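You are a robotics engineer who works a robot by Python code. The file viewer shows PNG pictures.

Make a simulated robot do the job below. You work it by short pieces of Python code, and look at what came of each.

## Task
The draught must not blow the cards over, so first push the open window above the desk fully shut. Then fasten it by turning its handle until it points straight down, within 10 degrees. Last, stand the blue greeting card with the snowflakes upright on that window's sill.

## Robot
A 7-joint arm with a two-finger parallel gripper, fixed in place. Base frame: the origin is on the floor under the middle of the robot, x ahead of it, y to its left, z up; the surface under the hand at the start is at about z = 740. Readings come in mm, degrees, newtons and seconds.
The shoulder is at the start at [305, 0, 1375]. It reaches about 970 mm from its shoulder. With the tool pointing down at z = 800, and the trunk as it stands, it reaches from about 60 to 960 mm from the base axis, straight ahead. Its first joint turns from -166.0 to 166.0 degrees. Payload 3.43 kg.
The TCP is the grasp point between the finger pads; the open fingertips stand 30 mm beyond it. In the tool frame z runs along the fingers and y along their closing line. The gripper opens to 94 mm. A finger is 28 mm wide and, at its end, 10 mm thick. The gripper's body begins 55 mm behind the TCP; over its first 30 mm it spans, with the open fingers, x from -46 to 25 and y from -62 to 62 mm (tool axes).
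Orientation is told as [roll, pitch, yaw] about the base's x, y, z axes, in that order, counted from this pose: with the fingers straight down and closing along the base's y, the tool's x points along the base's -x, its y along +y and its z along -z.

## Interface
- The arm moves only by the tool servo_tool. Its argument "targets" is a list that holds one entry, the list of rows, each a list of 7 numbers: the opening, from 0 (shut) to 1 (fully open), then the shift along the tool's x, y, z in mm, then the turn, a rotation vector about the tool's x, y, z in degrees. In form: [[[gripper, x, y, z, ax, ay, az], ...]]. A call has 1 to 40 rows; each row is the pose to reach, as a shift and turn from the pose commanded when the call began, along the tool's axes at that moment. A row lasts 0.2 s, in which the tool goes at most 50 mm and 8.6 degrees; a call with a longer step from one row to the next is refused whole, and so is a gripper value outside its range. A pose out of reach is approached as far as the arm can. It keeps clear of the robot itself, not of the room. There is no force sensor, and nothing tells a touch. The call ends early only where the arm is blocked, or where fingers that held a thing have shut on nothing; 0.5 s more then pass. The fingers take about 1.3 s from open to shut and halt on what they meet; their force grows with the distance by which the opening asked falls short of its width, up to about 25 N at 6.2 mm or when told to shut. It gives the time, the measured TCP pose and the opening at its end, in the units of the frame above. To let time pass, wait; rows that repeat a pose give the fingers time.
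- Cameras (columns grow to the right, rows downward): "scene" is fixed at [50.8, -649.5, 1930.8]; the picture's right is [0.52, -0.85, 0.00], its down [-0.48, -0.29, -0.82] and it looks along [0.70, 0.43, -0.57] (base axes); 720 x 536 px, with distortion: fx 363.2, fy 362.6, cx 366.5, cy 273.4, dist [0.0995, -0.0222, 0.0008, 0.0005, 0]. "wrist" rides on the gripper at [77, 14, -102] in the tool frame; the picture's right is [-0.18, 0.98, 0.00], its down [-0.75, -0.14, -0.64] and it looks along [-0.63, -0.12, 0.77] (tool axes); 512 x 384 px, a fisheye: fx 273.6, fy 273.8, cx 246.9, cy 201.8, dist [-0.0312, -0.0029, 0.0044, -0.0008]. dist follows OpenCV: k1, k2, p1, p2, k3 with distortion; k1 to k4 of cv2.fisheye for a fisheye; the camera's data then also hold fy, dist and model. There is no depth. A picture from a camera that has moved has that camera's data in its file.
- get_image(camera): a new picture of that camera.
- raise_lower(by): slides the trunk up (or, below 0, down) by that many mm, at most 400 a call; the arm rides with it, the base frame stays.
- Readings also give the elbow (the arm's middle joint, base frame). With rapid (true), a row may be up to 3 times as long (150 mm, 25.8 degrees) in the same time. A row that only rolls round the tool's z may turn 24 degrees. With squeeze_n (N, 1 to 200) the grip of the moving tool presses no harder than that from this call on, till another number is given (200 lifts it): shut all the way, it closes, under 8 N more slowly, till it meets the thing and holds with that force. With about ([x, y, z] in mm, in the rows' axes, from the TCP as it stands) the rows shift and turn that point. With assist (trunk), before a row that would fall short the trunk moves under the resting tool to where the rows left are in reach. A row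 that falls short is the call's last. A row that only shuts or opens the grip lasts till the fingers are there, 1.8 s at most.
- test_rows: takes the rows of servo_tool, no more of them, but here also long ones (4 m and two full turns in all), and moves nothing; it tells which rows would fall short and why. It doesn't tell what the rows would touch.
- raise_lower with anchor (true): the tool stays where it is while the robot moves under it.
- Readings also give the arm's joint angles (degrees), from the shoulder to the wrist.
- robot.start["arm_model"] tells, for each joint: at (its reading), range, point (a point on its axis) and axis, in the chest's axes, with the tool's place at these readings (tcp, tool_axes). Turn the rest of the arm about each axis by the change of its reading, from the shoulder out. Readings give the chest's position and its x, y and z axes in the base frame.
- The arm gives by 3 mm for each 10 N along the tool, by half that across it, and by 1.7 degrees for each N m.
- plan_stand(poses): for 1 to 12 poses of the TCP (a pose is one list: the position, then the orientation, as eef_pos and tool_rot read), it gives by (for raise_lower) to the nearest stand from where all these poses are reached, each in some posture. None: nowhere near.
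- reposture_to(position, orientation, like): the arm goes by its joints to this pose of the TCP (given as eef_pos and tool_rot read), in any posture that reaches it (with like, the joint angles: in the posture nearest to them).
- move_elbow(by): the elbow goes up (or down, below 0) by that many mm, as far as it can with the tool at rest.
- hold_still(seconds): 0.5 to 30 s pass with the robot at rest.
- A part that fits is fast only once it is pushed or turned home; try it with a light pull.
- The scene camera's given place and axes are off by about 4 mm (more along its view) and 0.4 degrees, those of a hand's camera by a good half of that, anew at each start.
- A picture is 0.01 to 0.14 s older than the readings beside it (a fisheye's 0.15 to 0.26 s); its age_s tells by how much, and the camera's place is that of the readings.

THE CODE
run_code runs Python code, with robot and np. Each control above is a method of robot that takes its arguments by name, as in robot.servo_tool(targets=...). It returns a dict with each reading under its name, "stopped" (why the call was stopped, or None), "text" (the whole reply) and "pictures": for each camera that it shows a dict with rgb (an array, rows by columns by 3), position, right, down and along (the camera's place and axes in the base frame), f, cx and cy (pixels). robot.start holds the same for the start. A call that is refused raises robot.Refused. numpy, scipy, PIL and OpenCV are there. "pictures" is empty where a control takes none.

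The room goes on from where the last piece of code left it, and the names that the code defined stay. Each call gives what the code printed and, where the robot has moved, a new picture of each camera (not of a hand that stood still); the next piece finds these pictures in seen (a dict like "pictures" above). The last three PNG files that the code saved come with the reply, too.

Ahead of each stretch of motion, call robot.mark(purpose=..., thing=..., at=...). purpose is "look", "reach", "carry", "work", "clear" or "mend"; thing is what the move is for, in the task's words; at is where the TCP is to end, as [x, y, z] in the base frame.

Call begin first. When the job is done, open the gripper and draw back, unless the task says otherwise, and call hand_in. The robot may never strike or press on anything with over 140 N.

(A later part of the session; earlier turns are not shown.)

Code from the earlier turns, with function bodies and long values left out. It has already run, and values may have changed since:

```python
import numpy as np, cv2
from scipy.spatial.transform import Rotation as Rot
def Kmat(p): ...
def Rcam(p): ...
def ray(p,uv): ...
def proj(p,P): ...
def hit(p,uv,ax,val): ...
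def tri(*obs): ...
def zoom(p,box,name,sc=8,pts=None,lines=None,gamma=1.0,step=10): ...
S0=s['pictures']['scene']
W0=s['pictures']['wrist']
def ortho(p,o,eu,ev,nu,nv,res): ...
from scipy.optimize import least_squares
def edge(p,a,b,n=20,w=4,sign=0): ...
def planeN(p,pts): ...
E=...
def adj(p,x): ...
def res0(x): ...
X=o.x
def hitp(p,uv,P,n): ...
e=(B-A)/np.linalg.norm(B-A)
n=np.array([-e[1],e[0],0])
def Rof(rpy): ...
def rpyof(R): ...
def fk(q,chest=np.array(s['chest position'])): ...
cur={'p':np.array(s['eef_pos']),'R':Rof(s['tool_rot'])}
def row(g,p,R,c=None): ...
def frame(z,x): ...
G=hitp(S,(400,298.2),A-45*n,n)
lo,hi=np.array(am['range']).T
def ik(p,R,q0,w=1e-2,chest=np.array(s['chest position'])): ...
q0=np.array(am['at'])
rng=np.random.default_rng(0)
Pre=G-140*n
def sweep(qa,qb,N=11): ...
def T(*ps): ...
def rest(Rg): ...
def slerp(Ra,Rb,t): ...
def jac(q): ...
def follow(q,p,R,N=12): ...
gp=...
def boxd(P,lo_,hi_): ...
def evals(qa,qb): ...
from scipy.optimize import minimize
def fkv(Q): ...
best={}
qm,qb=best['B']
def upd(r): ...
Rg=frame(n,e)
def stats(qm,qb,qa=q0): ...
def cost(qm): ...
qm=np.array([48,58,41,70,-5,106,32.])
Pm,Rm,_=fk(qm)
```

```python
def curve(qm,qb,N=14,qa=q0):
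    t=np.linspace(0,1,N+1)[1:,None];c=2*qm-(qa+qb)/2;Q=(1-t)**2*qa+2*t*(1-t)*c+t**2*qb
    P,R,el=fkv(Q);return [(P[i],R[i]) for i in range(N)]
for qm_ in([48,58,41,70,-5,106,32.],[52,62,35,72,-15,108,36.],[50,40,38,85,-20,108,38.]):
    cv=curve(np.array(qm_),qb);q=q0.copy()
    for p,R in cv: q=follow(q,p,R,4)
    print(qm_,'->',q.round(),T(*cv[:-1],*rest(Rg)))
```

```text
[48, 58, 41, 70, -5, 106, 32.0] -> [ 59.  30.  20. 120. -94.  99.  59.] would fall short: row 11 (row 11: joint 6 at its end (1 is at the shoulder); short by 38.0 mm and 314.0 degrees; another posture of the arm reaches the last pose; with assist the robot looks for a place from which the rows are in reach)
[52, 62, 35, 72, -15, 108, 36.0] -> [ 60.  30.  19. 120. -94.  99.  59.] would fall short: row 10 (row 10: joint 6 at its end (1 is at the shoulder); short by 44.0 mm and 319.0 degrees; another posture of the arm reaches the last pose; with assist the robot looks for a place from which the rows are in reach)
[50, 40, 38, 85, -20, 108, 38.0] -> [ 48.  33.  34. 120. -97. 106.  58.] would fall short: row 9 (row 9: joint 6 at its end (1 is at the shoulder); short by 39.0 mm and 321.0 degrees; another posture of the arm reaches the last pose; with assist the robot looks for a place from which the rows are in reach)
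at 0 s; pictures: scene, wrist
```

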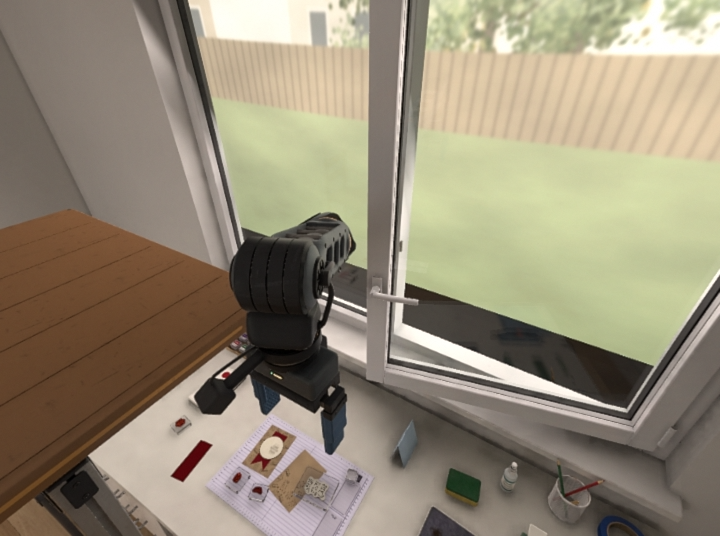

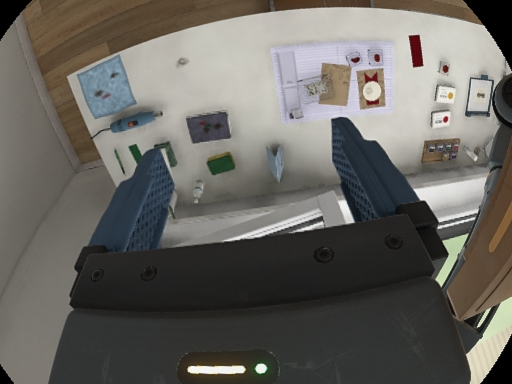

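```python
def rows_of(ps,g=1):
    out=[];prev=np.zeros(3)
    for i,(p,R) in enumerate(ps):
        r=row(g[i] if hasattr(g,'__len__') else g,p,R);v=np.array(r[4:]);a_=np.linalg.norm(v)
        if a_>1e-6:
            v2=v-v/a_*360
            if np.linalg.norm(v2-prev)<np.linalg.norm(v-prev): v=v2
        prev=v;out.append(r[:4]+list(map(float,v)))
    return out
def T(*ps): return robot.test_rows(targets=[rows_of(ps)])['text']
def pstat(ps):
    P=np.array([cur['p']]+[p for p,R in ps]);R=np.array([cur['R']]+[R for p,R in ps])
    d=np.linalg.norm(np.diff(P,axis=0),axis=1);an=np.degrees(np.arccos(np.clip((np.einsum('nij,nij->n',R[1:],R[:-1])-1)/2,-1,1)))
    pts=(P[:,None]+np.einsum('nij,kj->nki',R,gp)).reshape(-1,3)
    return dict(L=round(d.sum()),An=round(an.sum()),dmax=round(d.max(),1),amax=round(an.max(),1),board=round(boxd(pts,(-400,-280,1490),(380,280,1575))))
def bez(pc,Rc,p1,R1,N):
    out=[]
    for t in np.linspace(0,1,N+1)[1:]:
        out.append(((1-t)**2*cur['p']+2*t*(1-t)*np.array(pc)+t*t*np.array(p1),slerp(slerp(cur['R'],Rc,t),slerp(Rc,R1,t),t)))
    return out
cv=curve(np.array([48,58,41,70,-5,106,32.]),qb);print(pstat(cv),T(*cv[:-1],*rest(Rg)))
for zc,xc in[((-.3,1,.1),(0,0,1)),((-.6,1,.3),(.1,0,1)),((-1,1,.5),(.2,0,1)),((-1,.7,.7),(.3,-.2,1))]:
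  for pc in([420,-440,1430],[420,-520,1400],[450,-470,1330]):
    cv=bez(pc,frame(zc,xc),Pre,Rg,12);q=q0.copy();m6=0;me=1e3
    for p,R in cv: q=follow(q,p,R,4);m6=max(m6,q[5]);me=min(me,np.linalg.norm(fk(q)[2][3]-[732,-268,1328]))
    print(zc,pc,pstat(cv),q.round(),round(m6),round(me),T(*cv[:-1],*rest(Rg))[:100])
```

```text
{'L': 474, 'An': 255, 'dmax': np.float64(43.1), 'amax': np.float64(21.5), 'board': 88} every row is in reach
(-0.3, 1, 0.1) [420, -440, 1430] {'L': 414, 'An': 232, 'dmax': np.float64(38.2), 'amax': np.float64(19.6), 'board': 85} [  28.   47.   63.  120. -110.  127.   52.] 140 163 would fall short: row 4, 5, 6, 7, 8, 9, 10, 11, 12, 13, 14, 15, 16 (row 4: joint 6 at its end (1 is 
(-0.3, 1, 0.1) [420, -520, 1400] {'L': 434, 'An': 232, 'dmax': np.float64(41.5), 'amax': np.float64(19.6), 'board': 88} [  26.   51.   67.  120. -113.  131.   50.] 147 187 would fall short: row 4, 5, 6, 7, 8, 9, 10, 11, 12, 13, 14, 15, 16 (row 4: joint 6 at its end (1 is 
(-0.3, 1, 0.1) [450, -470, 1330] {'L': 430, 'An': 232, 'dmax': np.float64(44.5), 'amax': np.float64(19.6), 'board': 88} [  23.   57.   73.  120. -119.  137.   46.] 152 156 would fall short: row 4, 5, 6, 7, 8, 9, 10, 11, 12, 13, 14, 15, 16 (row 4: joint 6 at its end (1 is 
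(-0.6, 1, 0.3) [420, -440, 1430] {'L': 414, 'An': 234, 'dmax': np.float64(38.2), 'amax': np.float64(19.7), 'board': 84} [  37.   38.   49.  120. -102.  116.   56.] 131 145 would fall short: row 5, 6, 7, 8, 9, 10, 11, 12, 13, 14, 15, 16 (row 5: joint 6 at its end (1 is at 
(-0.6, 1, 0.3) [420, -520, 1400] {'L': 434, 'An': 234, 'dmax': np.float64(41.5), 'amax': np.float64(19.7), 'board': 88} [  35.   40.   51.  120. -103.  117.   56.] 137 165 would fall short: row 5, 6, 7, 8, 9, 10, 11, 12, 13, 14, 15, 16 (row 5: joint 6 at its end (1 is at 
(-0.6, 1, 0.3) [450, -470, 1330] {'L': 430, 'An': 234, 'dmax': np.float64(44.5), 'amax': np.float64(19.7), 'board': 88} [  31.   44.   58.  120. -107.  123.   54.] 139 138 would fall short: row 5, 6, 7, 8, 9, 10, 11, 12, 13, 14, 15, 16 (row 5: joint 6 at its end (1 is at 
(-1, 1, 0.5) [420, -440, 1430] {'L': 414, 'An': 236, 'dmax': np.float64(38.2), 'amax': np.float64(20.5), 'board': 84} [ 43.  35.  40. 120. -99. 110.  57.] 124 132 would fall short: row 6, 7, 8, 9, 10, 11, 12, 13, 14, 15, 16 (row 6: joint 6 at its end (1 is at the
(-1, 1, 0.5) [420, -520, 1400] {'L': 434, 'An': 236, 'dmax': np.float64(41.5), 'amax': np.float64(20.5), 'board': 88} [ 42.  35.  41. 120. -99. 110.  57.] 131 145 would fall short: row 5, 6, 7, 8, 9, 10, 11, 12, 13, 14, 15, 16 (row 5: joint 6 at its end (1 is at 
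(-1, 1, 0.5) [450, -470, 1330] {'L': 430, 'An': 236, 'dmax': np.float64(44.5), 'amax': np.float64(20.5), 'board': 88} [  38.   38.   48.  120. -102.  115.   56.] 132 123 would fall short: row 5, 6, 7, 8, 9, 10, 11, 12, 13, 14, 15, 16 (row 5: joint 6 at its end (1 is at 
(-1, 0.7, 0.7) [420, -440, 1430] {'L': 414, 'An': 240, 'dmax': np.float64(38.2), 'amax': np.float64(20.8), 'board': 84} [ 49.  32.  33. 120. -97. 106.  58.] 116 122 every row is in reach
(-1, 0.7, 0.7) [420, -520, 1400] {'L': 434, 'An': 240, 'dmax': np.float64(41.5), 'amax': np.float64(20.8), 'board': 88} [ 49.  33.  33. 120. -97. 106.  58.] 122 134 would fall short: row 6, 7, 8, 9, 10, 11, 12, 13, 14, 15 (row 6: joint 6 at its end (1 is at the sho
(-1, 0.7, 0.7) [450, -470, 1330] {'L': 430, 'An': 240, 'dmax': np.float64(44.5), 'amax': np.float64(20.8), 'board': 88} [ 44.  34.  39. 120. -99. 109.  57.] 124 116 would fall short: row 6, 7, 8, 9, 10, 11, 12, 13, 14, 15, 16 (row 6: joint 6 at its end (1 is at the
at 0 s; pictures: scene, wrist
```

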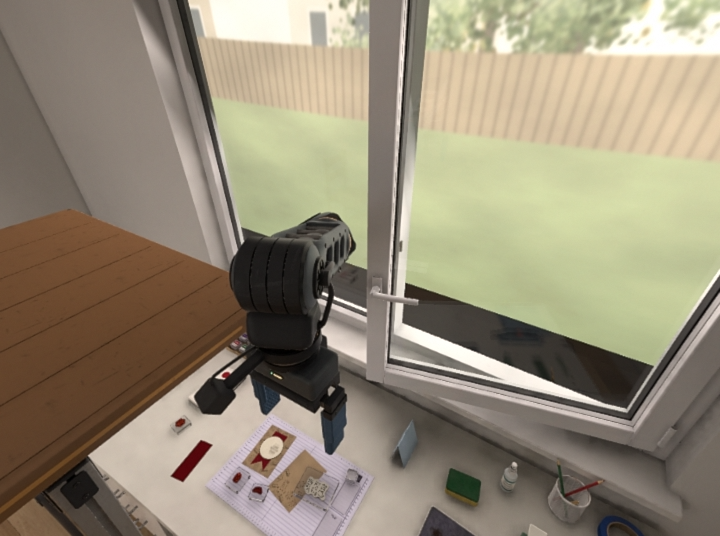

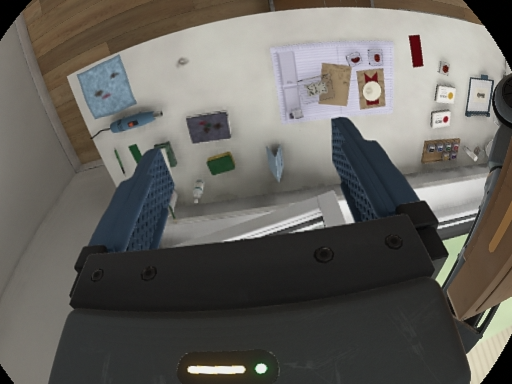

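```python
cv=curve(np.array([48,58,41,70,-5,106,32.]),qb,40);rw=rows_of(cv)
print(pstat(cv),np.linalg.norm(np.diff(np.array(rw)[:,4:],axis=0),axis=1).max())
tx=robot.test_rows(targets=[rw])['text'];print(tx);assert 'every' in tx
robot.mark(purpose='reach',thing='window handle',at=[round(float(v)) for v in G])
upd(robot.servo_tool(targets=[rw]));print(cur['r']['text'])
```

```text
{'L': 475, 'An': 255, 'dmax': np.float64(15.2), 'amax': np.float64(7.6), 'board': 88} 10.473969612661557
every row is in reach
None [616.2, -376.7, 1326.8] [-90.0, -0.2, 105.3] w 94.1 q [57.6, 30.5, 21.7, 120.6, -93.8, 100.1, 59.3] elb [421.2, -207.5, 1046.4] t 8.6
time_s: 8.6
eef_pos: [616.2, -376.7, 1326.8]
tool_rot: [-90.0, -0.2, 105.3]
grip_width: 94.1
joint angles: [57.6, 30.5, 21.7, 120.6, -93.8, 100.1, 59.3]
elbow: [421.2, -207.5, 1046.4]
joints allow a turn about the tool's z of: [110.0, -230.0]
trunk travel left (down, up): [-490.0, 0.0]
chest position: [306.6, -0.7, 1374.2]
chest axes: [[1.0, 0.0, -0.0012], [0.0, 1.0, 0.0006], [0.0012, -0.0006, 1.0]]
at 9 s; pictures: scene, wrist
```

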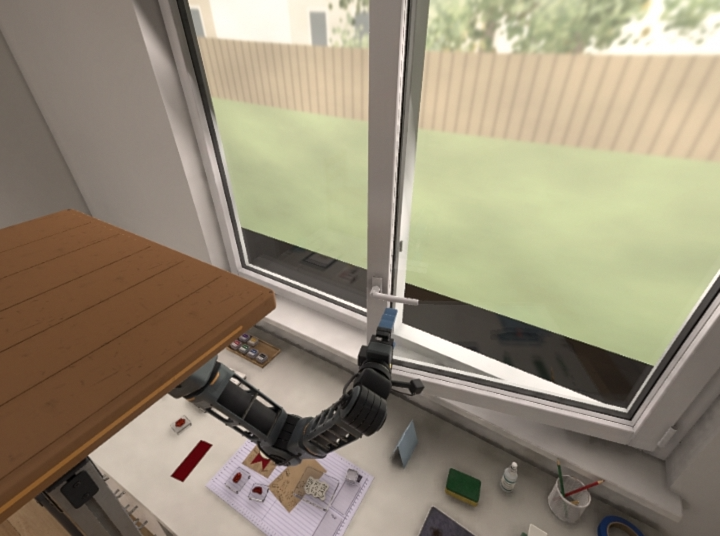

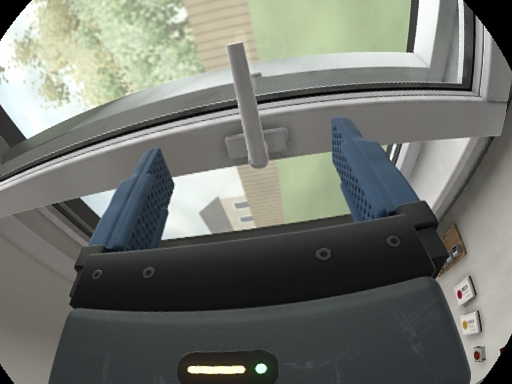

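```python
S1=seen['scene'];W1=seen['wrist'];C1=dict(cur)
zoom(W1,(200,30,320,180),'a.png',8)
zoom(W1,(380,0,512,230),'b.png',6)
Sa=dict(S0);Sa['rgb']=((S0['rgb'].astype(float)+S1['rgb'])/2).astype(np.uint8)
zoom(S1,(355,265,435,345),'c.png',14,step=5)
print(W1['position'])
```

```text
[ 538.9 -477.5 1313. ]
at 9 s; pictures: a.png, b.png, c.png
```

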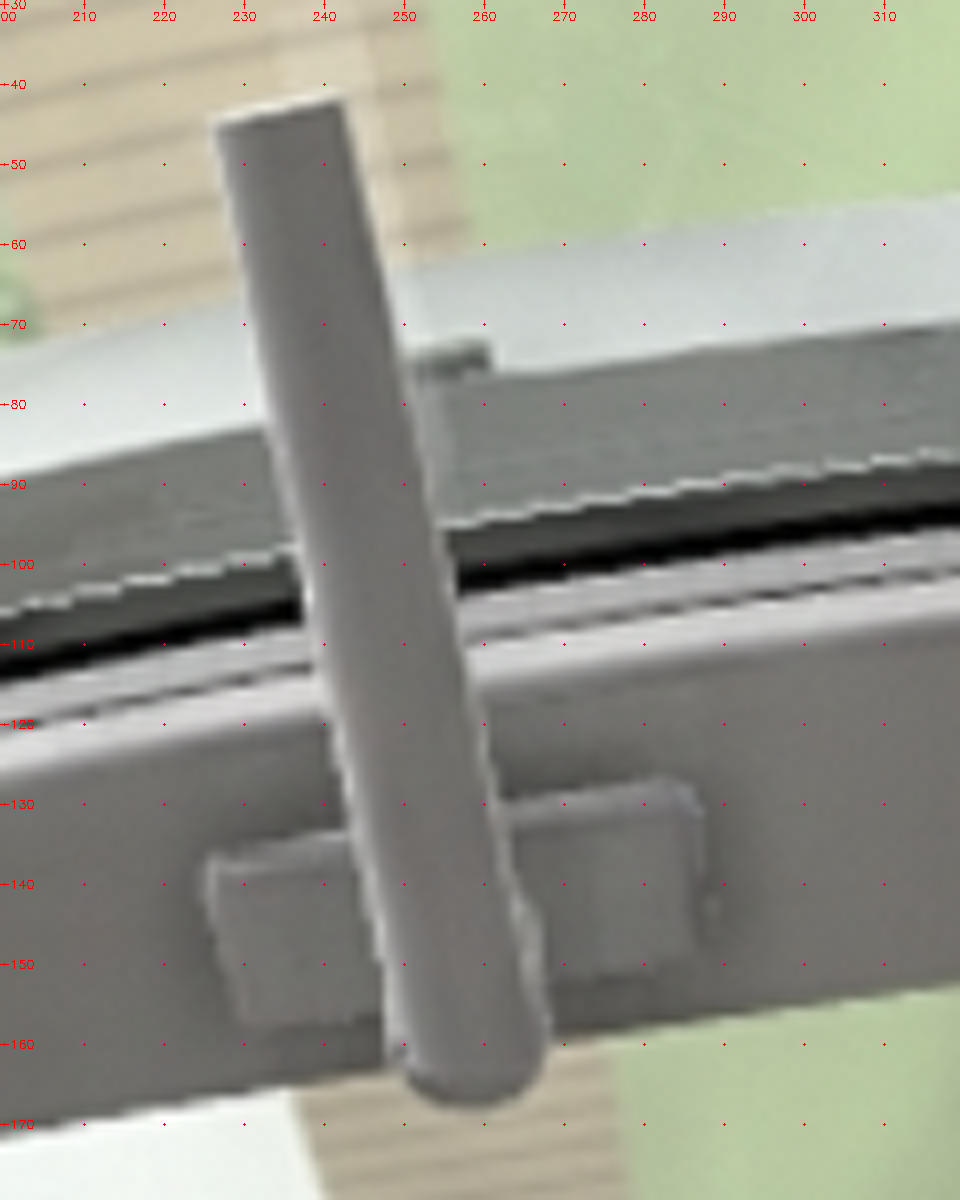

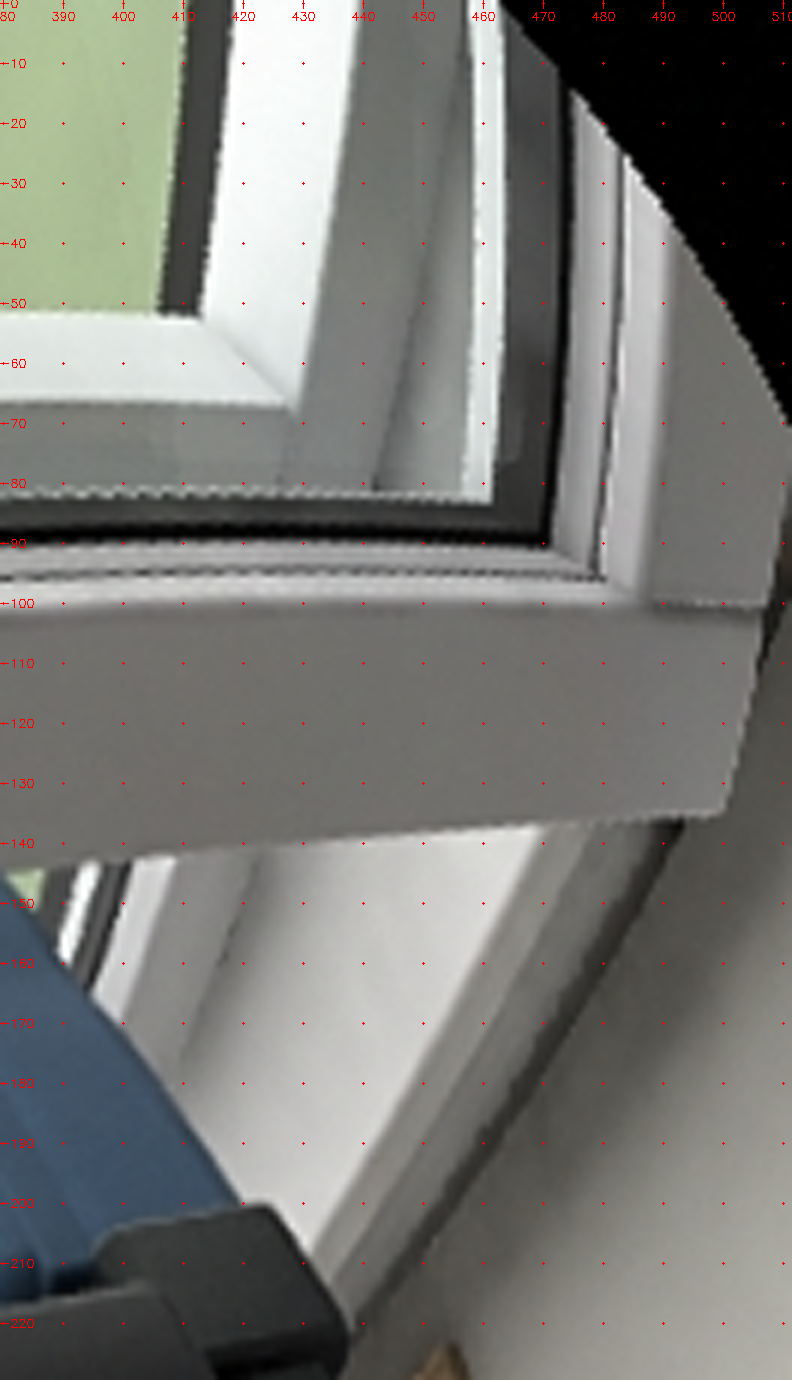

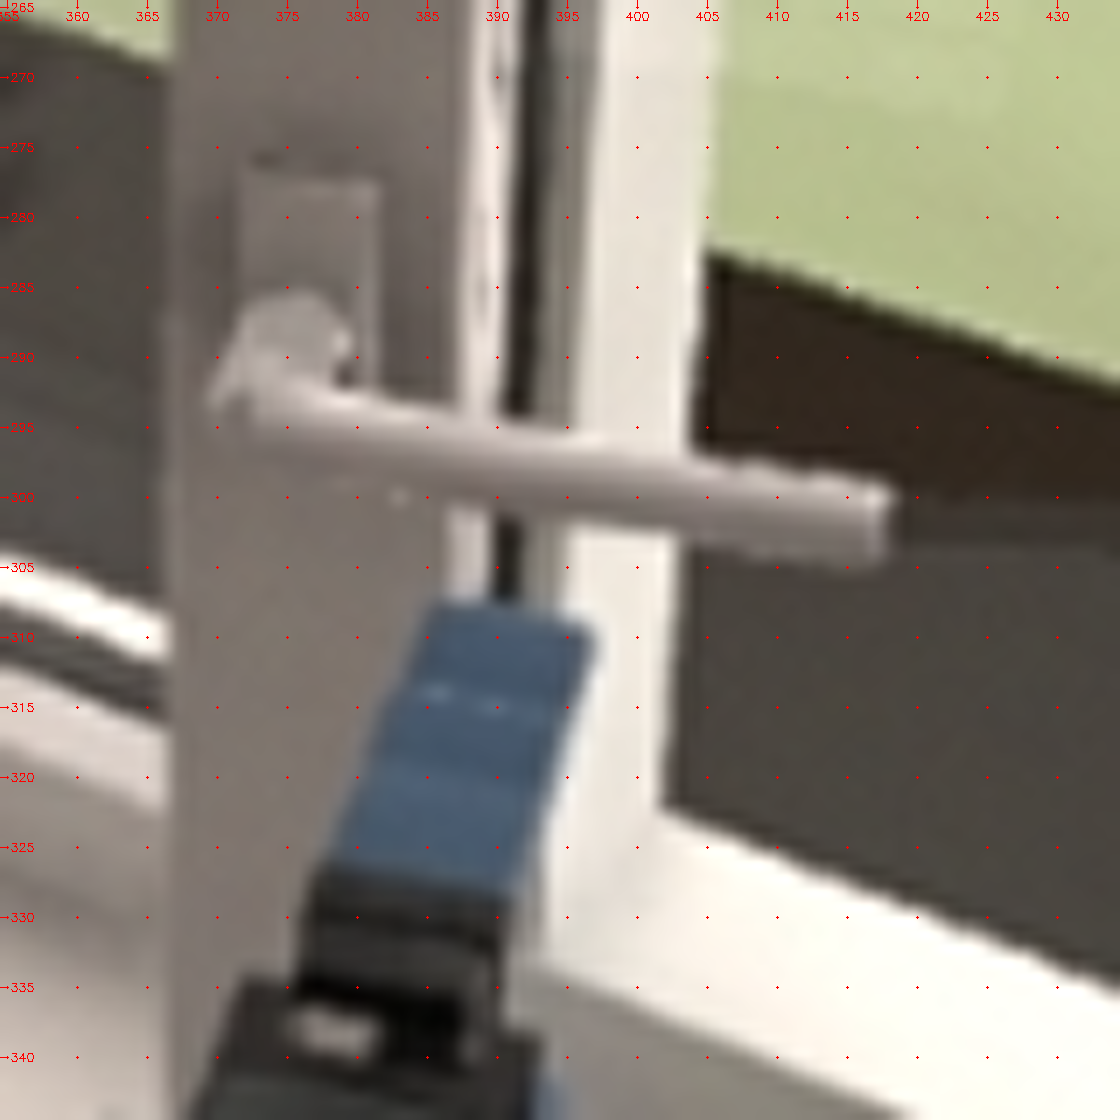

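```python
V={'S':S0,'W0':W0,'W1':W1}
PTS={'corner':{'S':(365.7,378.8),'W0':(333,189.3),'W1':(500,135)},'seam':{'S':(383,382.8),'W0':(317,195.6),'W1':(507,100.7)},
 'glass':{'S':(387,362.6),'W0':(322,215.3),'W1':(471.2,90.7)},'frOut':{'S':(401.7,322.2),'W1':(412.8,52.2)},'frIn':{'S':(393.3,333.3),'W1':(429,67.5)},
 'leverEnd':{'S':(418.3,301.8),'W1':(234.5,43.5)},'roseTR':{'S':(381.4,278.3),'W1':(225.3,137.5)},'roseTL':{'S':(371.6,277.6),'W1':(229,158.5)},
 'ridgeN':{'S':(397.4,445.7),'W0':(275,156.3)},'ridgeF':{'S':(412,419),'W0':(278.7,182.3)}}
KNOWN=[('S',C1['p']+C1['R']@np.array([0,-56,30]),(391.2,308.2),(.5,1.2))]
def cams(x): return {k:adj(v,x[:6] if k[0]=='S' else x[6:12]) for k,v in V.items()}
def BA():
    names=list(PTS);c=cams(X);P0=np.concatenate([tri(*[(c[k],uv) for k,uv in PTS[m].items()])[0] for m in names])
    def f(x):
        c=cams(x);r=list(res0(x[:13]))
        for i,m in enumerate(names):
            for k,uv in PTS[m].items(): r+=list((proj(c[k],x[13+3*i:16+3*i])[0]-uv)/.5)
        for k,P,uv,sg in KNOWN: r+=list((proj(c[k],P)[0]-uv)/np.array(sg))
        return np.array(r)
    o=least_squares(f,np.r_[X[:13],P0],loss='soft_l1');c=cams(o.x);sd=np.sqrt(np.diag(np.linalg.inv(o.jac.T@o.jac)))
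    print(o.x[:13].round(2),o.fun[-2*len(KNOWN):].round(1));out={}
    for i,m in enumerate(names):
        out[m]=o.x[13+3*i:16+3*i];print(m,out[m].round(1),'sd',sd[13+3*i:16+3*i].round(1),[(proj(c[k],out[m])[0]-uv).round(1).tolist() for k,uv in PTS[m].items()])
    return o.x[:13],out,c
X,PP,C=BA();S=C['S']
zb=PP['corner'][2];A=PP['corner'];B=hit(S,(652,451),2,zb);e=(B-A)/np.linalg.norm(B-A);n=np.array([-e[1],e[0],0]);print(A,B,np.degrees(np.arcsin(e[0])))
N_,_=planeN(S,edge(S0,(400,365.5),(615,416.5),w=2,sign=1));d=np.cross(N_,[0,0,1]);print('gasket line angle',np.degrees(np.arctan(d[0]/-d[1])),_)
N_,_=planeN(S,E['outsill']);d=np.cross(N_,[0,0,1]);print('wall angle',np.degrees(np.arctan(d[0]/-d[1])))
loc=lambda P:np.round([(P-A)@e,-(P-A)@n,P[2]],1)
for m in PP:print(m,loc(PP[m]))
for uv in((225.3,137.5),(229,158.5),(286.5,128.5),(290,149.5)):print('rose',loc(hitp(C['W1'],uv,PP['roseTR'],n)))
for uv in((258,158),(258.5,168),(246.5,100),(237,101.5),(255.7,98.5)):print('lever',loc(hitp(C['W1'],uv,PP['leverEnd'],n)))
for xx in(975,985,995):print('hinge',hit(S,(673,428),0,xx).round(),hit(S,(659.5,445),0,xx).round())
```

```text
[ 2.61  0.01  1.03  0.05  0.57 -0.06  1.75  2.34 -0.42 -0.13  0.05  0.09
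 -0.19] [-0.3  0.2]
corner [ 770.4 -228.2  918.1] sd [4.4 3.4 6.7] [[0.1, 0.1], [0.1, 0.1], [0.1, 0.0]]
seam [ 793.7 -284.1  909. ] sd [5.7 3.3 8.2] [[0.2, -0.0], [-0.0, -0.2], [-0.1, 0.1]]
glass [ 816.  -282.9  986.5] sd [5.9 3.3 6.9] [[-0.2, 0.0], [-0.1, -0.0], [-0.0, -0.1]]
frOut [1072.4 -216.2  938.4] sd [12.   5.7  9.3] [[0.0, -0.0], [0.0, 0.0]]
frIn [ 996.7 -217.   939.8] sd [11.6  6.3 10.2] [[0.0, -0.0], [0.0, 0.0]]
leverEnd [ 765.9 -387.1 1327.2] sd [3.1 1.7 1.8] [[-0.7, -0.0], [-0.0, -0.2]]
roseTR [ 768.3 -277.  1361.2] sd [2.7 2.1 1.7] [[0.3, -0.1], [0.0, 0.1]]
roseTL [ 756.8 -254.1 1362.4] sd [2.7 2.4 1.7] [[0.7, -0.2], [0.1, 0.2]]
ridgeN [ 661.8 -408.   834.2] sd [ 7.3  2.5 12.9] [[-0.1, 0.4], [0.1, 0.5]]
ridgeF [ 769.1 -408.9  835.2] sd [ 8.6  2.5 12.4] [[0.0, -0.0], [-0.0, -0.0]]
[ 770.35005885 -228.16990072  918.08144156] [  985.22603627 -1028.67045342   918.08144156] 15.025540475487743
gasket line angle 14.908542821392968 0.09747994059229388
wall angle 0.003448573464463504
corner [  0.    0.  918.1]
seam [ 60.  -8. 909.]
glass [ 64.7 -29.9 986.5]
frOut [  66.8 -294.8  938.4]
frIn [  47.9 -221.5  939.8]
leverEnd [ 152.4   45.5 1327.2]
roseTR [  46.6   14.7 1361.2]
roseTL [  21.5   19.8 1362.4]
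ridgeN [145.5 151.5 834.2]
ridgeF [174.2  48.1 835.2]
rose [  46.8   14.7 1361.2]
rose [  18.8   14.7 1363.4]
rose [  45.4   14.7 1292.2]
rose [  17.9   14.7 1291.3]
lever [  31.5   45.5 1327.8]
lever [  19.1   45.5 1329.3]
lever [  96.6   45.5 1327.4]
lever [  96.8   45.5 1336.4]
lever [  96.5   45.5 1318.8]
hinge [  975. -1029.  1040.] [  975. -1029.   963.]
hinge [  985. -1034.  1031.] [  985. -1033.   952.]
hinge [  995. -1038.  1021.] [  995. -1037.   942.]
at 9 s; pictures: none, as the robot has not moved
```

```python
def ease(N):
    t=np.linspace(0,1,N+1)[1:];return .5*t+.5*(3*t**2-2*t**3)
def line(p1,R1,N): return [(cur['p']+(np.array(p1)-cur['p'])*t,slerp(cur['R'],R1,t)) for t in ease(N)]
def go(ps,g,**kw):
    r=robot.servo_tool(targets=[rows_of(ps,g)],**kw);upd(r);cur['pm']=cur['p'].copy();cur['Rm']=cur['R'].copy()
    print('err',(cur['p']-ps[-1][0]).round(1),Rot.from_matrix(cur['R']@ps[-1][1].T).as_rotvec(degrees=True).round(2))
    if r['stopped'] is None: cur['p']=np.array(ps[-1][0],float);cur['R']=ps[-1][1]
    else: print(r['text'])
    return r
cur['p'],cur['R']=cv[-1]
Rg=frame(n,e);G=A+117*e-(45.5+8)*n;G[2]=1327.2;print(G)
robot.mark(purpose='reach',thing='window handle',at=[round(float(v)) for v in G])
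r=go(line(G,Rg,8),np.linspace(1,.5,9)[1:])
```

```text
[ 749.0114074  -355.03956594 1327.2       ]
None [748.7, -353.8, 1328.9] [-90.1, 0.0, 105.1] w 47.0 q [46.6, 32.9, 15.7, 115.0, -107.0, 88.6, 55.9] elb [468.5, -190.7, 1053.9] t 11.2
err [-0.3  1.2  1.7] [ 0.03 -0.1   0.07]
at 11 s; pictures: scene, wrist
```

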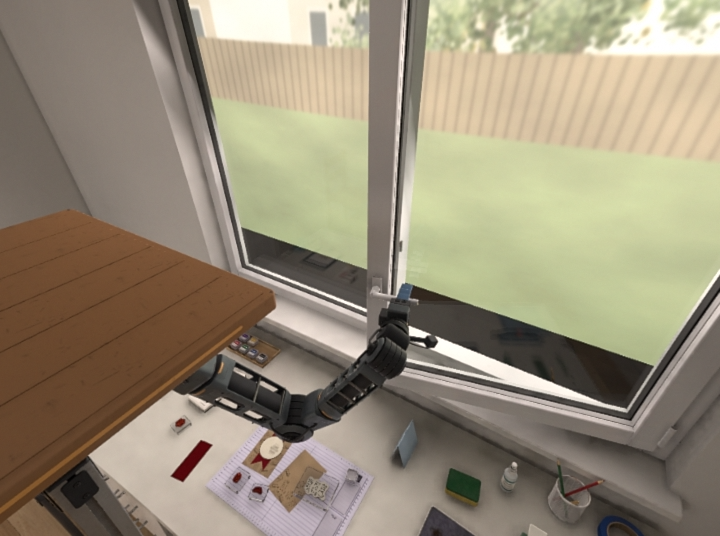

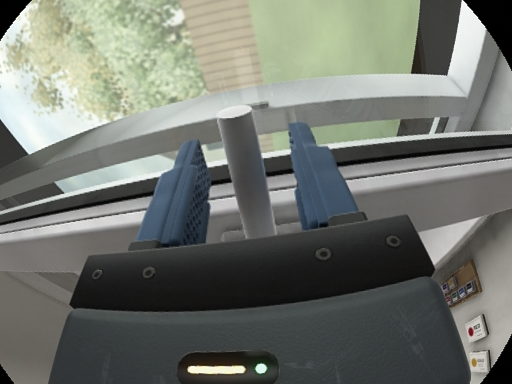

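```python
S2=seen['scene'];W2=seen['wrist'];C2=dict(cur);V['W2']=W2;C=cams(X)
zoom(C['W2'],(180,80,320,250),'a.png',7,pts=[PP['leverEnd'],PP['roseTR']])
zoom(C['W2'],(400,40,512,200),'b.png',7,pts=[PP['frOut'],PP['frIn']])
print(W2['position'],cur['pm']+cur['Rm']@[77,14,-102])
```

```text
[ 669.3 -456.  1315.3] [ 670.30437974 -454.70644667 1314.72199783]
at 11 s; pictures: a.png, b.png
```

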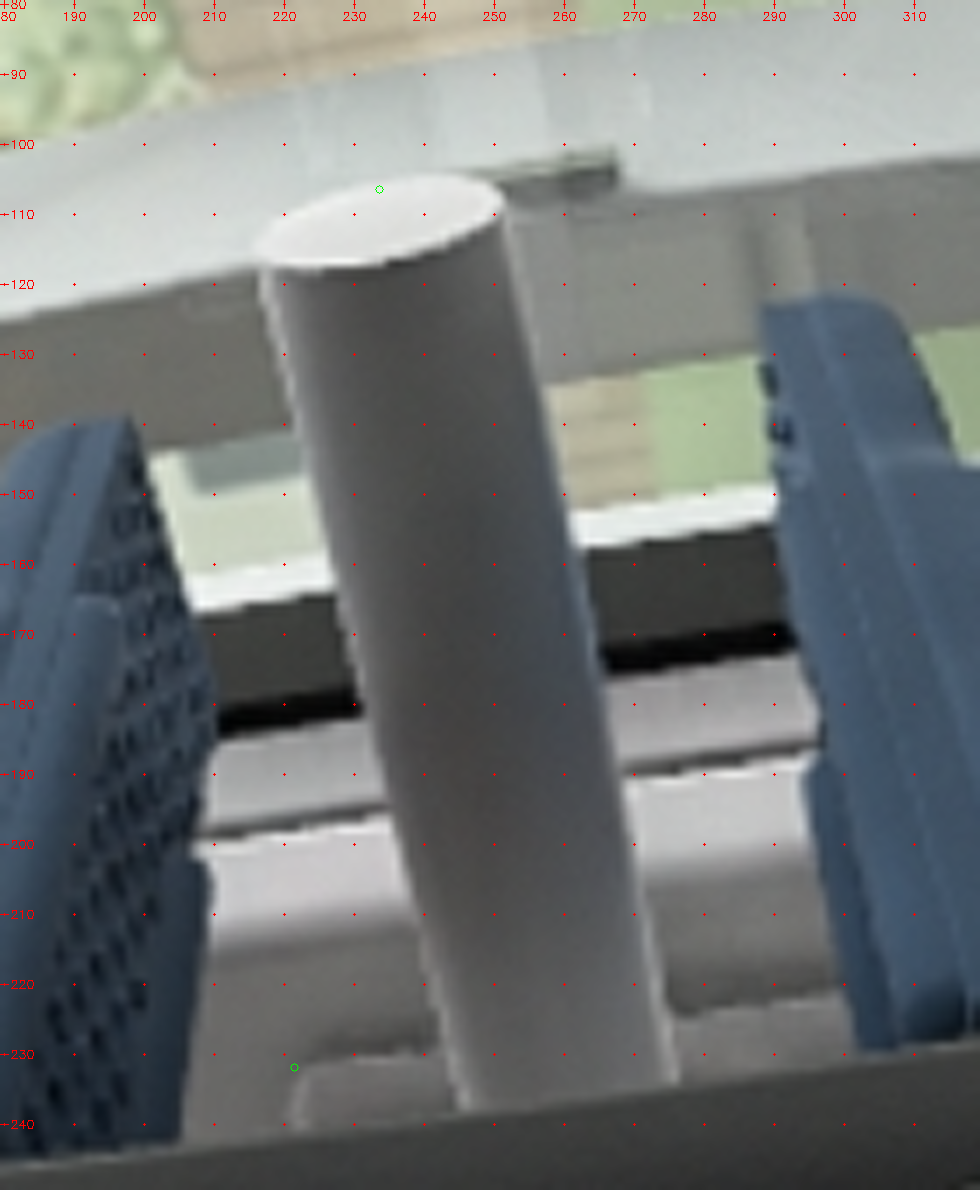

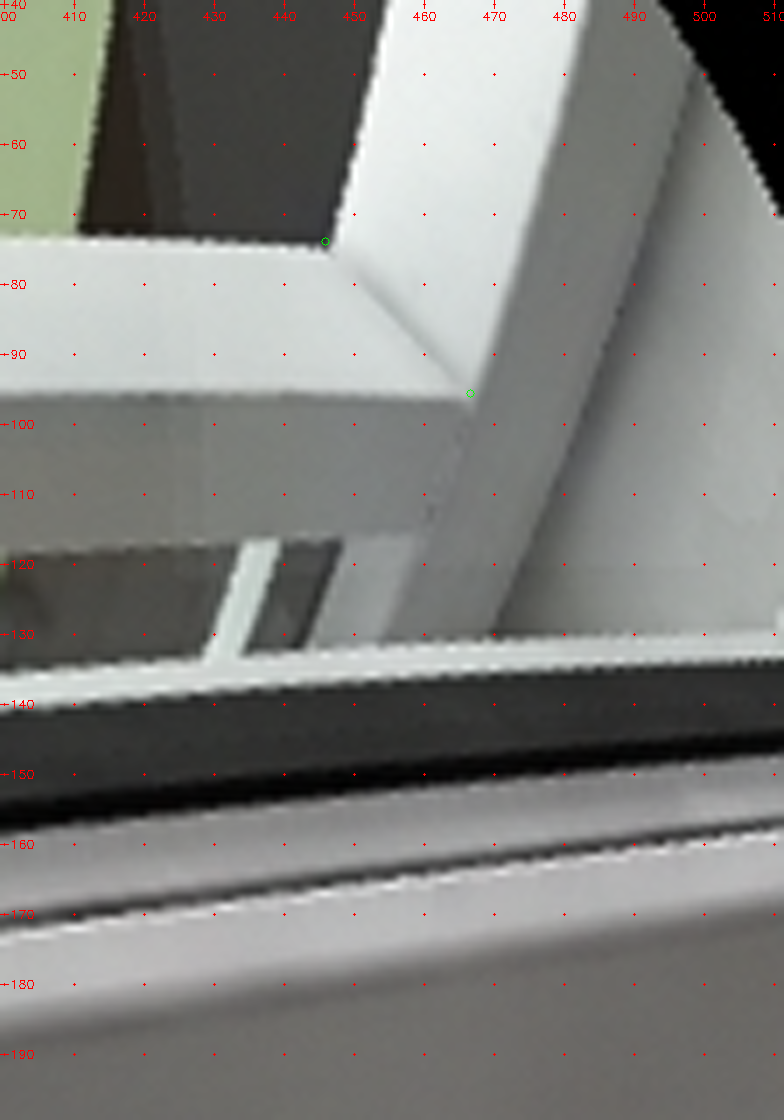

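```python
PTS['leverEnd']['W2']=(233.6,111.0);PTS['roseTR']['W2']=(221.5,235);PTS['frOut']['W2']=(446.3,75.2);PTS['frIn']['W2']=(467.3,96.6)
PTS['striker']={'W1':(261,72.3),'W2':(267.3,100.5)}
X,PP,C=BA();S=C['S']
zb=(PP['corner'][2]+PP['seam'][2])/2;A=hit(S,(365.7,378.8),2,zb);B=hit(S,(652,451),2,zb);print(A,B)
for m in PP:print(m,loc(PP[m]))
print('lever end in tool',cur['Rm'].T@(PP['leverEnd']-cur['pm']))
for uv in((225.3,137.5),(229,158.5),(286.5,128.5),(290,149.5)):print('rose',loc(hitp(C['W1'],uv,PP['roseTR'],n)))
for uv in((258,158),(258.5,168)):print('lever',loc(hitp(C['W1'],uv,PP['leverEnd'],n)))
xf=PP['frIn'][0];print('sill back',hit(C['W2'],(480,102),0,xf),hit(C['W1'],(447,60),0,xf),hit(S,(664,459.5),0,xf))
```

```text
[ 4.2   1.65  5.25  0.1   0.52 -0.13  0.63  0.87  0.45 -0.35  0.11  0.05
  1.71] [-0.7  0. ]
corner [ 770.2 -229.3  920.7] sd [4.2 3.3 6.4] [[0.1, -0.1], [0.2, 0.1], [0.2, 0.0]]
seam [ 793.5 -284.9  911.9] sd [5.4 3.2 7.9] [[0.3, -0.2], [-0.0, -0.2], [0.0, 0.1]]
glass [ 814.9 -284.1  989.9] sd [5.6 3.2 6.5] [[-0.1, -0.2], [-0.1, 0.0], [0.1, -0.0]]
frOut [1062.1 -219.8  947.9] sd [7.8 4.3 6.7] [[-0.1, 0.1], [-0.2, 0.3], [0.1, -0.3]]
frIn [ 989.6 -220.5  947.4] sd [5.4 3.6 5.4] [[0.0, 0.1], [0.0, 0.0], [-0.0, -0.0]]
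leverEnd [ 762.7 -388.1 1328.1] sd [2.5 1.7 1.5] [[-0.9, 0.3], [-0.1, 0.2], [-0.0, -0.1]]
roseTR [ 765.7 -279.  1361.6] sd [1.8 1.9 1.4] [[0.3, 0.2], [0.0, 0.4], [-0.0, -0.2]]
roseTL [ 755.5 -255.8 1362.8] sd [2.4 2.3 1.4] [[0.8, -0.2], [0.1, 0.2]]
ridgeN [ 661.2 -408.8  838.6] sd [ 7.1  2.4 12.7] [[-0.1, 0.3], [0.1, 0.5]]
ridgeF [ 767.2 -409.6  840.8] sd [ 8.5  2.4 12.3] [[0.0, -0.1], [-0.0, -0.1]]
striker [1014.1 -217.5 1309.4] sd [11.2  7.3  1.6] [[-0.5, 0.1], [0.4, -0.1]]
[ 772.76086839 -227.36143185  916.29376291] [  988.64834357 -1026.84011853   916.29376291]
corner [  1.2   2.9 920.7]
seam [ 61.   -5.1 911.9]
glass [ 65.7 -26.  989.9]
frOut [  67.7 -281.4  947.9]
frIn [  49.6 -211.2  947.4]
leverEnd [ 152.6   51.4 1328.1]
roseTR [  48.1   20.2 1361.6]
roseTL [  23.    24.  1362.8]
ridgeN [146.3 154.8 838.6]
ridgeF [174.6  52.6 840.8]
striker [  53.1 -235.6 1309.4]
lever end in tool [36.7321728   0.82603321  4.56594075]
rose [  48.6   20.2 1361.5]
rose [  21.    20.2 1363.5]
rose [  47.4   20.2 1293.5]
rose [  20.2   20.2 1292.5]
lever [  34.2   51.4 1328.4]
lever [  22.    51.4 1329.9]
sill back [ 989.61179033 -209.279676    904.41848144] [ 989.61179033 -243.27997862  899.56284655] [  989.61179033 -1057.41466305   903.11294074]
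at 11 s; pictures: none, as the robot has not moved
```

```python
H=np.array([977.,-1030,0]);G0=cur['p'].copy();Rg0=cur['R'].copy()
def arc(deg):
    Rz=Rot.from_euler('z',-deg,degrees=True).as_matrix();return H+Rz@(G0-H),Rz@Rg0
r=go([(G0,Rg0)],0)
assert 10<r['grip_width']<22
an=[.5,1.5,2.9,4.5,6.1,7.7,9.2,10.6,11.8,12.8,13.6,14.15,14.55,14.8,15.0]
ps=[arc(a_) for a_ in an];print(ps[-1][0])
robot.mark(purpose='work',thing='open window',at=[round(float(v)) for v in ps[-1][0]])
r=go(ps,0)
```

```text
None [747.8, -353.9, 1327.6] [-89.8, -0.2, 105.2] w 20.8 q [46.7, 32.8, 15.6, 115.0, -107.0, 88.8, 56.0] elb [469.7, -189.7, 1059.5] t 12.4
err [-1.2  1.1  0.4] [0.14 0.25 0.17]
[ 931.47254534 -319.03049519 1327.2       ]
None [927.4, -318.9, 1328.9] [-89.7, 0.0, 90.0] w 20.5 q [31.7, 36.8, 7.7, 105.1, -136.8, 63.4, 61.3] elb [534.4, -145.5, 1073.7] t 15.7
err [-4.1  0.1  1.7] [-0.    0.3  -0.03]
at 16 s; pictures: scene, wrist
```

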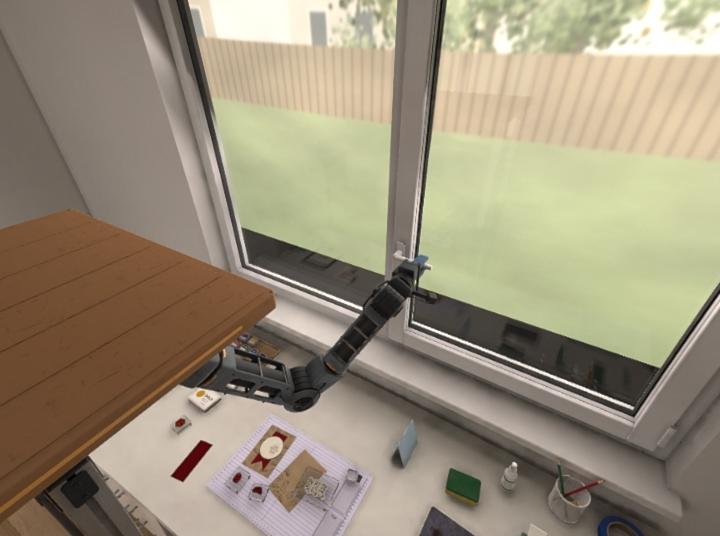

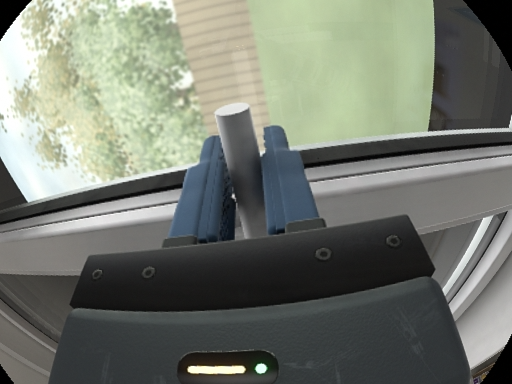

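```python
S3=seen['scene'];W3=seen['wrist'];C3=dict(cur);V['W3']=W3;C=cams(X)
def ang(p,a,b,**k):
    pts=edge(p,a,b,40,**k);N_,er=planeN(S,pts);d=np.cross(N_,[0,0,1]);return round(np.degrees(np.arctan(d[0]/-d[1])),3),round(er,2)
Rz=Rot.from_euler('z',-14.8,degrees=True).as_matrix()
ga_,gb_=[proj(S,H+Rz@(hit(S,uv,2,988)-H))[0] for uv in((400,365.5),(615,416.5))];print(ga_,gb_)
print('open',ang(S0,(400,365.5),(615,416.5),w=2,sign=1),'now',ang(S3,ga_,gb_,w=2,sign=1),'wall',ang(S0,(420,287),(640,361)),ang(S3,(440,294),(640,361)),'sill',ang(S3,(400,378),(560,458),w=2,sign=-1))
zoom(S3,(360,220,560,420),'a.png',7);zoom(S3,(540,330,720,500),'b.png',7)
print(robot.get_image(camera='scene').get('eef_pos'))
```

```text
[418.671589   330.76150597] [617.87243491 410.23001277]
open (np.float64(15.023), np.float64(0.1)) now (np.float64(0.031), np.float64(0.11)) wall (np.float64(0.067), np.float64(0.11)) (np.float64(0.075), np.float64(0.13)) sill (np.float64(-0.062), np.float64(0.28))
None
at 16 s; pictures: a.png, b.png
```

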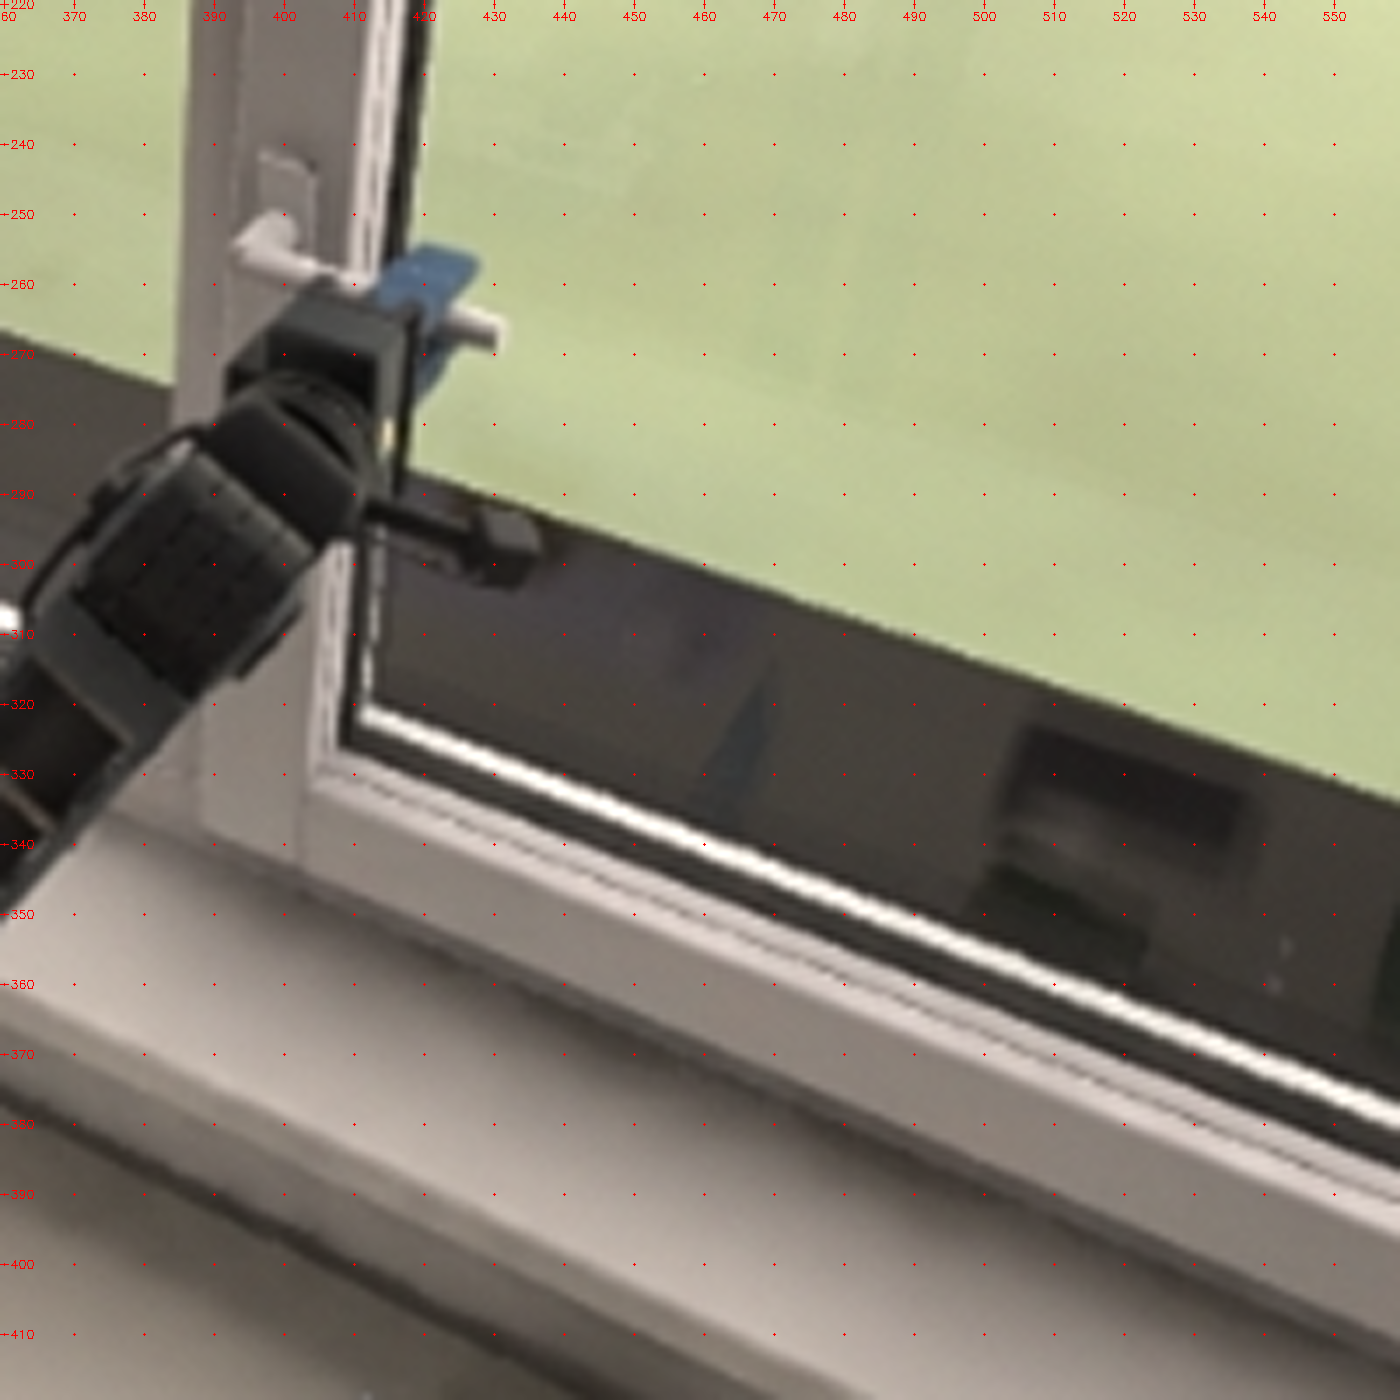

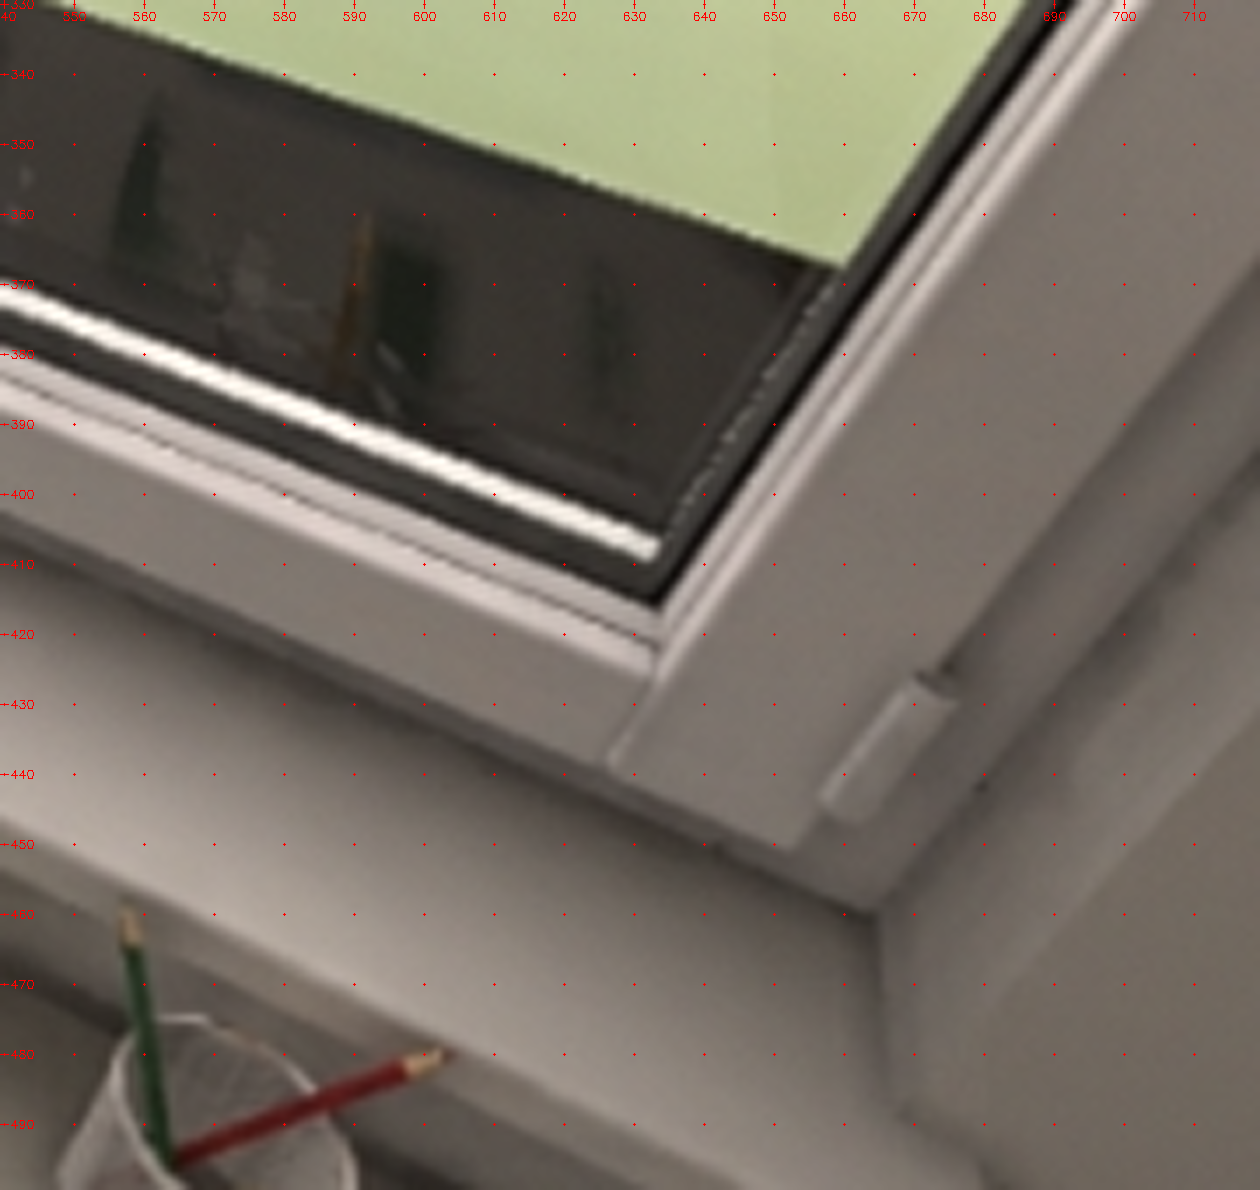

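```python
print(hit(S,(396.5,241.5),2,1362),hit(S,(404.3,243.6),2,1362), 'open:',loc(hit(S,(371.6,277.6),2,1362)),loc(hit(S,(381.4,278.3),2,1362)))
le=hit(C['W3'],(233,109),0,cur['pm'][0]+5.3);print('lever end',le)
piv=np.array([cur['p'][0],le[1]+118.4,1327.8]);print(piv)
Gc=cur['p'].copy();Rc=cur['R'].copy()
def turn(deg,dx=1.0):
    Rx=Rot.from_euler('x',deg,degrees=True).as_matrix();return piv+Rx@(Gc-piv)+[dx,0,0],Rx@Rc
ps=[turn(90*t) for t in ease(16)];print(pstat(ps),T(*ps))
```

```text
[ 967.12819419 -220.92097888 1362.        ] [ 967.9237982  -247.76197177 1362.        ] open: [  20.9   24.3 1362. ] [  47.1   20.  1362. ]
lever end [ 932.7        -355.54854821 1326.54789714]
[ 931.47254534 -237.14854821 1327.8       ]
{'L': 129, 'An': 90, 'dmax': np.float64(10.0), 'amax': np.float64(7.0), 'board': 452} every row is in reach
at 16 s; pictures: scene, wrist
```

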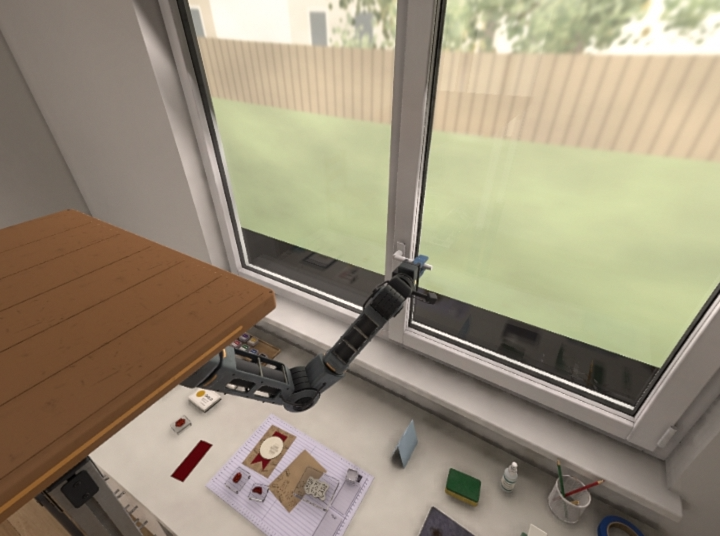

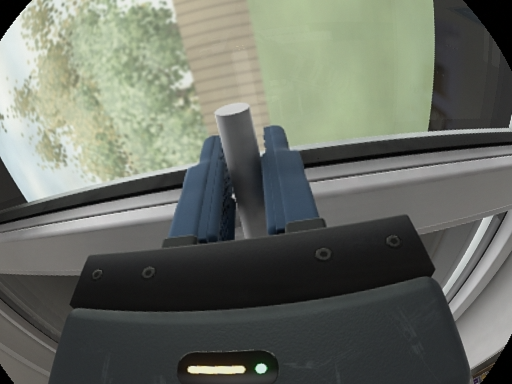

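```python
piv[1]=-236.3
ps=[turn(90*t) for t in ease(16)]
robot.mark(purpose='work',thing='window handle',at=[round(float(v)) for v in ps[-1][0]])
r=go(ps,0)
```

```text
None [924.0, -251.3, 1246.4] [-85.7, -88.9, 83.9] w 22.3 q [10.0, 26.0, 25.6, 111.3, -142.6, 57.9, 143.9] elb [505.6, -51.9, 1028.0] t 19.5
err [ -8.5 -15.6   1.3] [-1.1   0.13 -1.8 ]
at 19 s; pictures: scene, wrist
```

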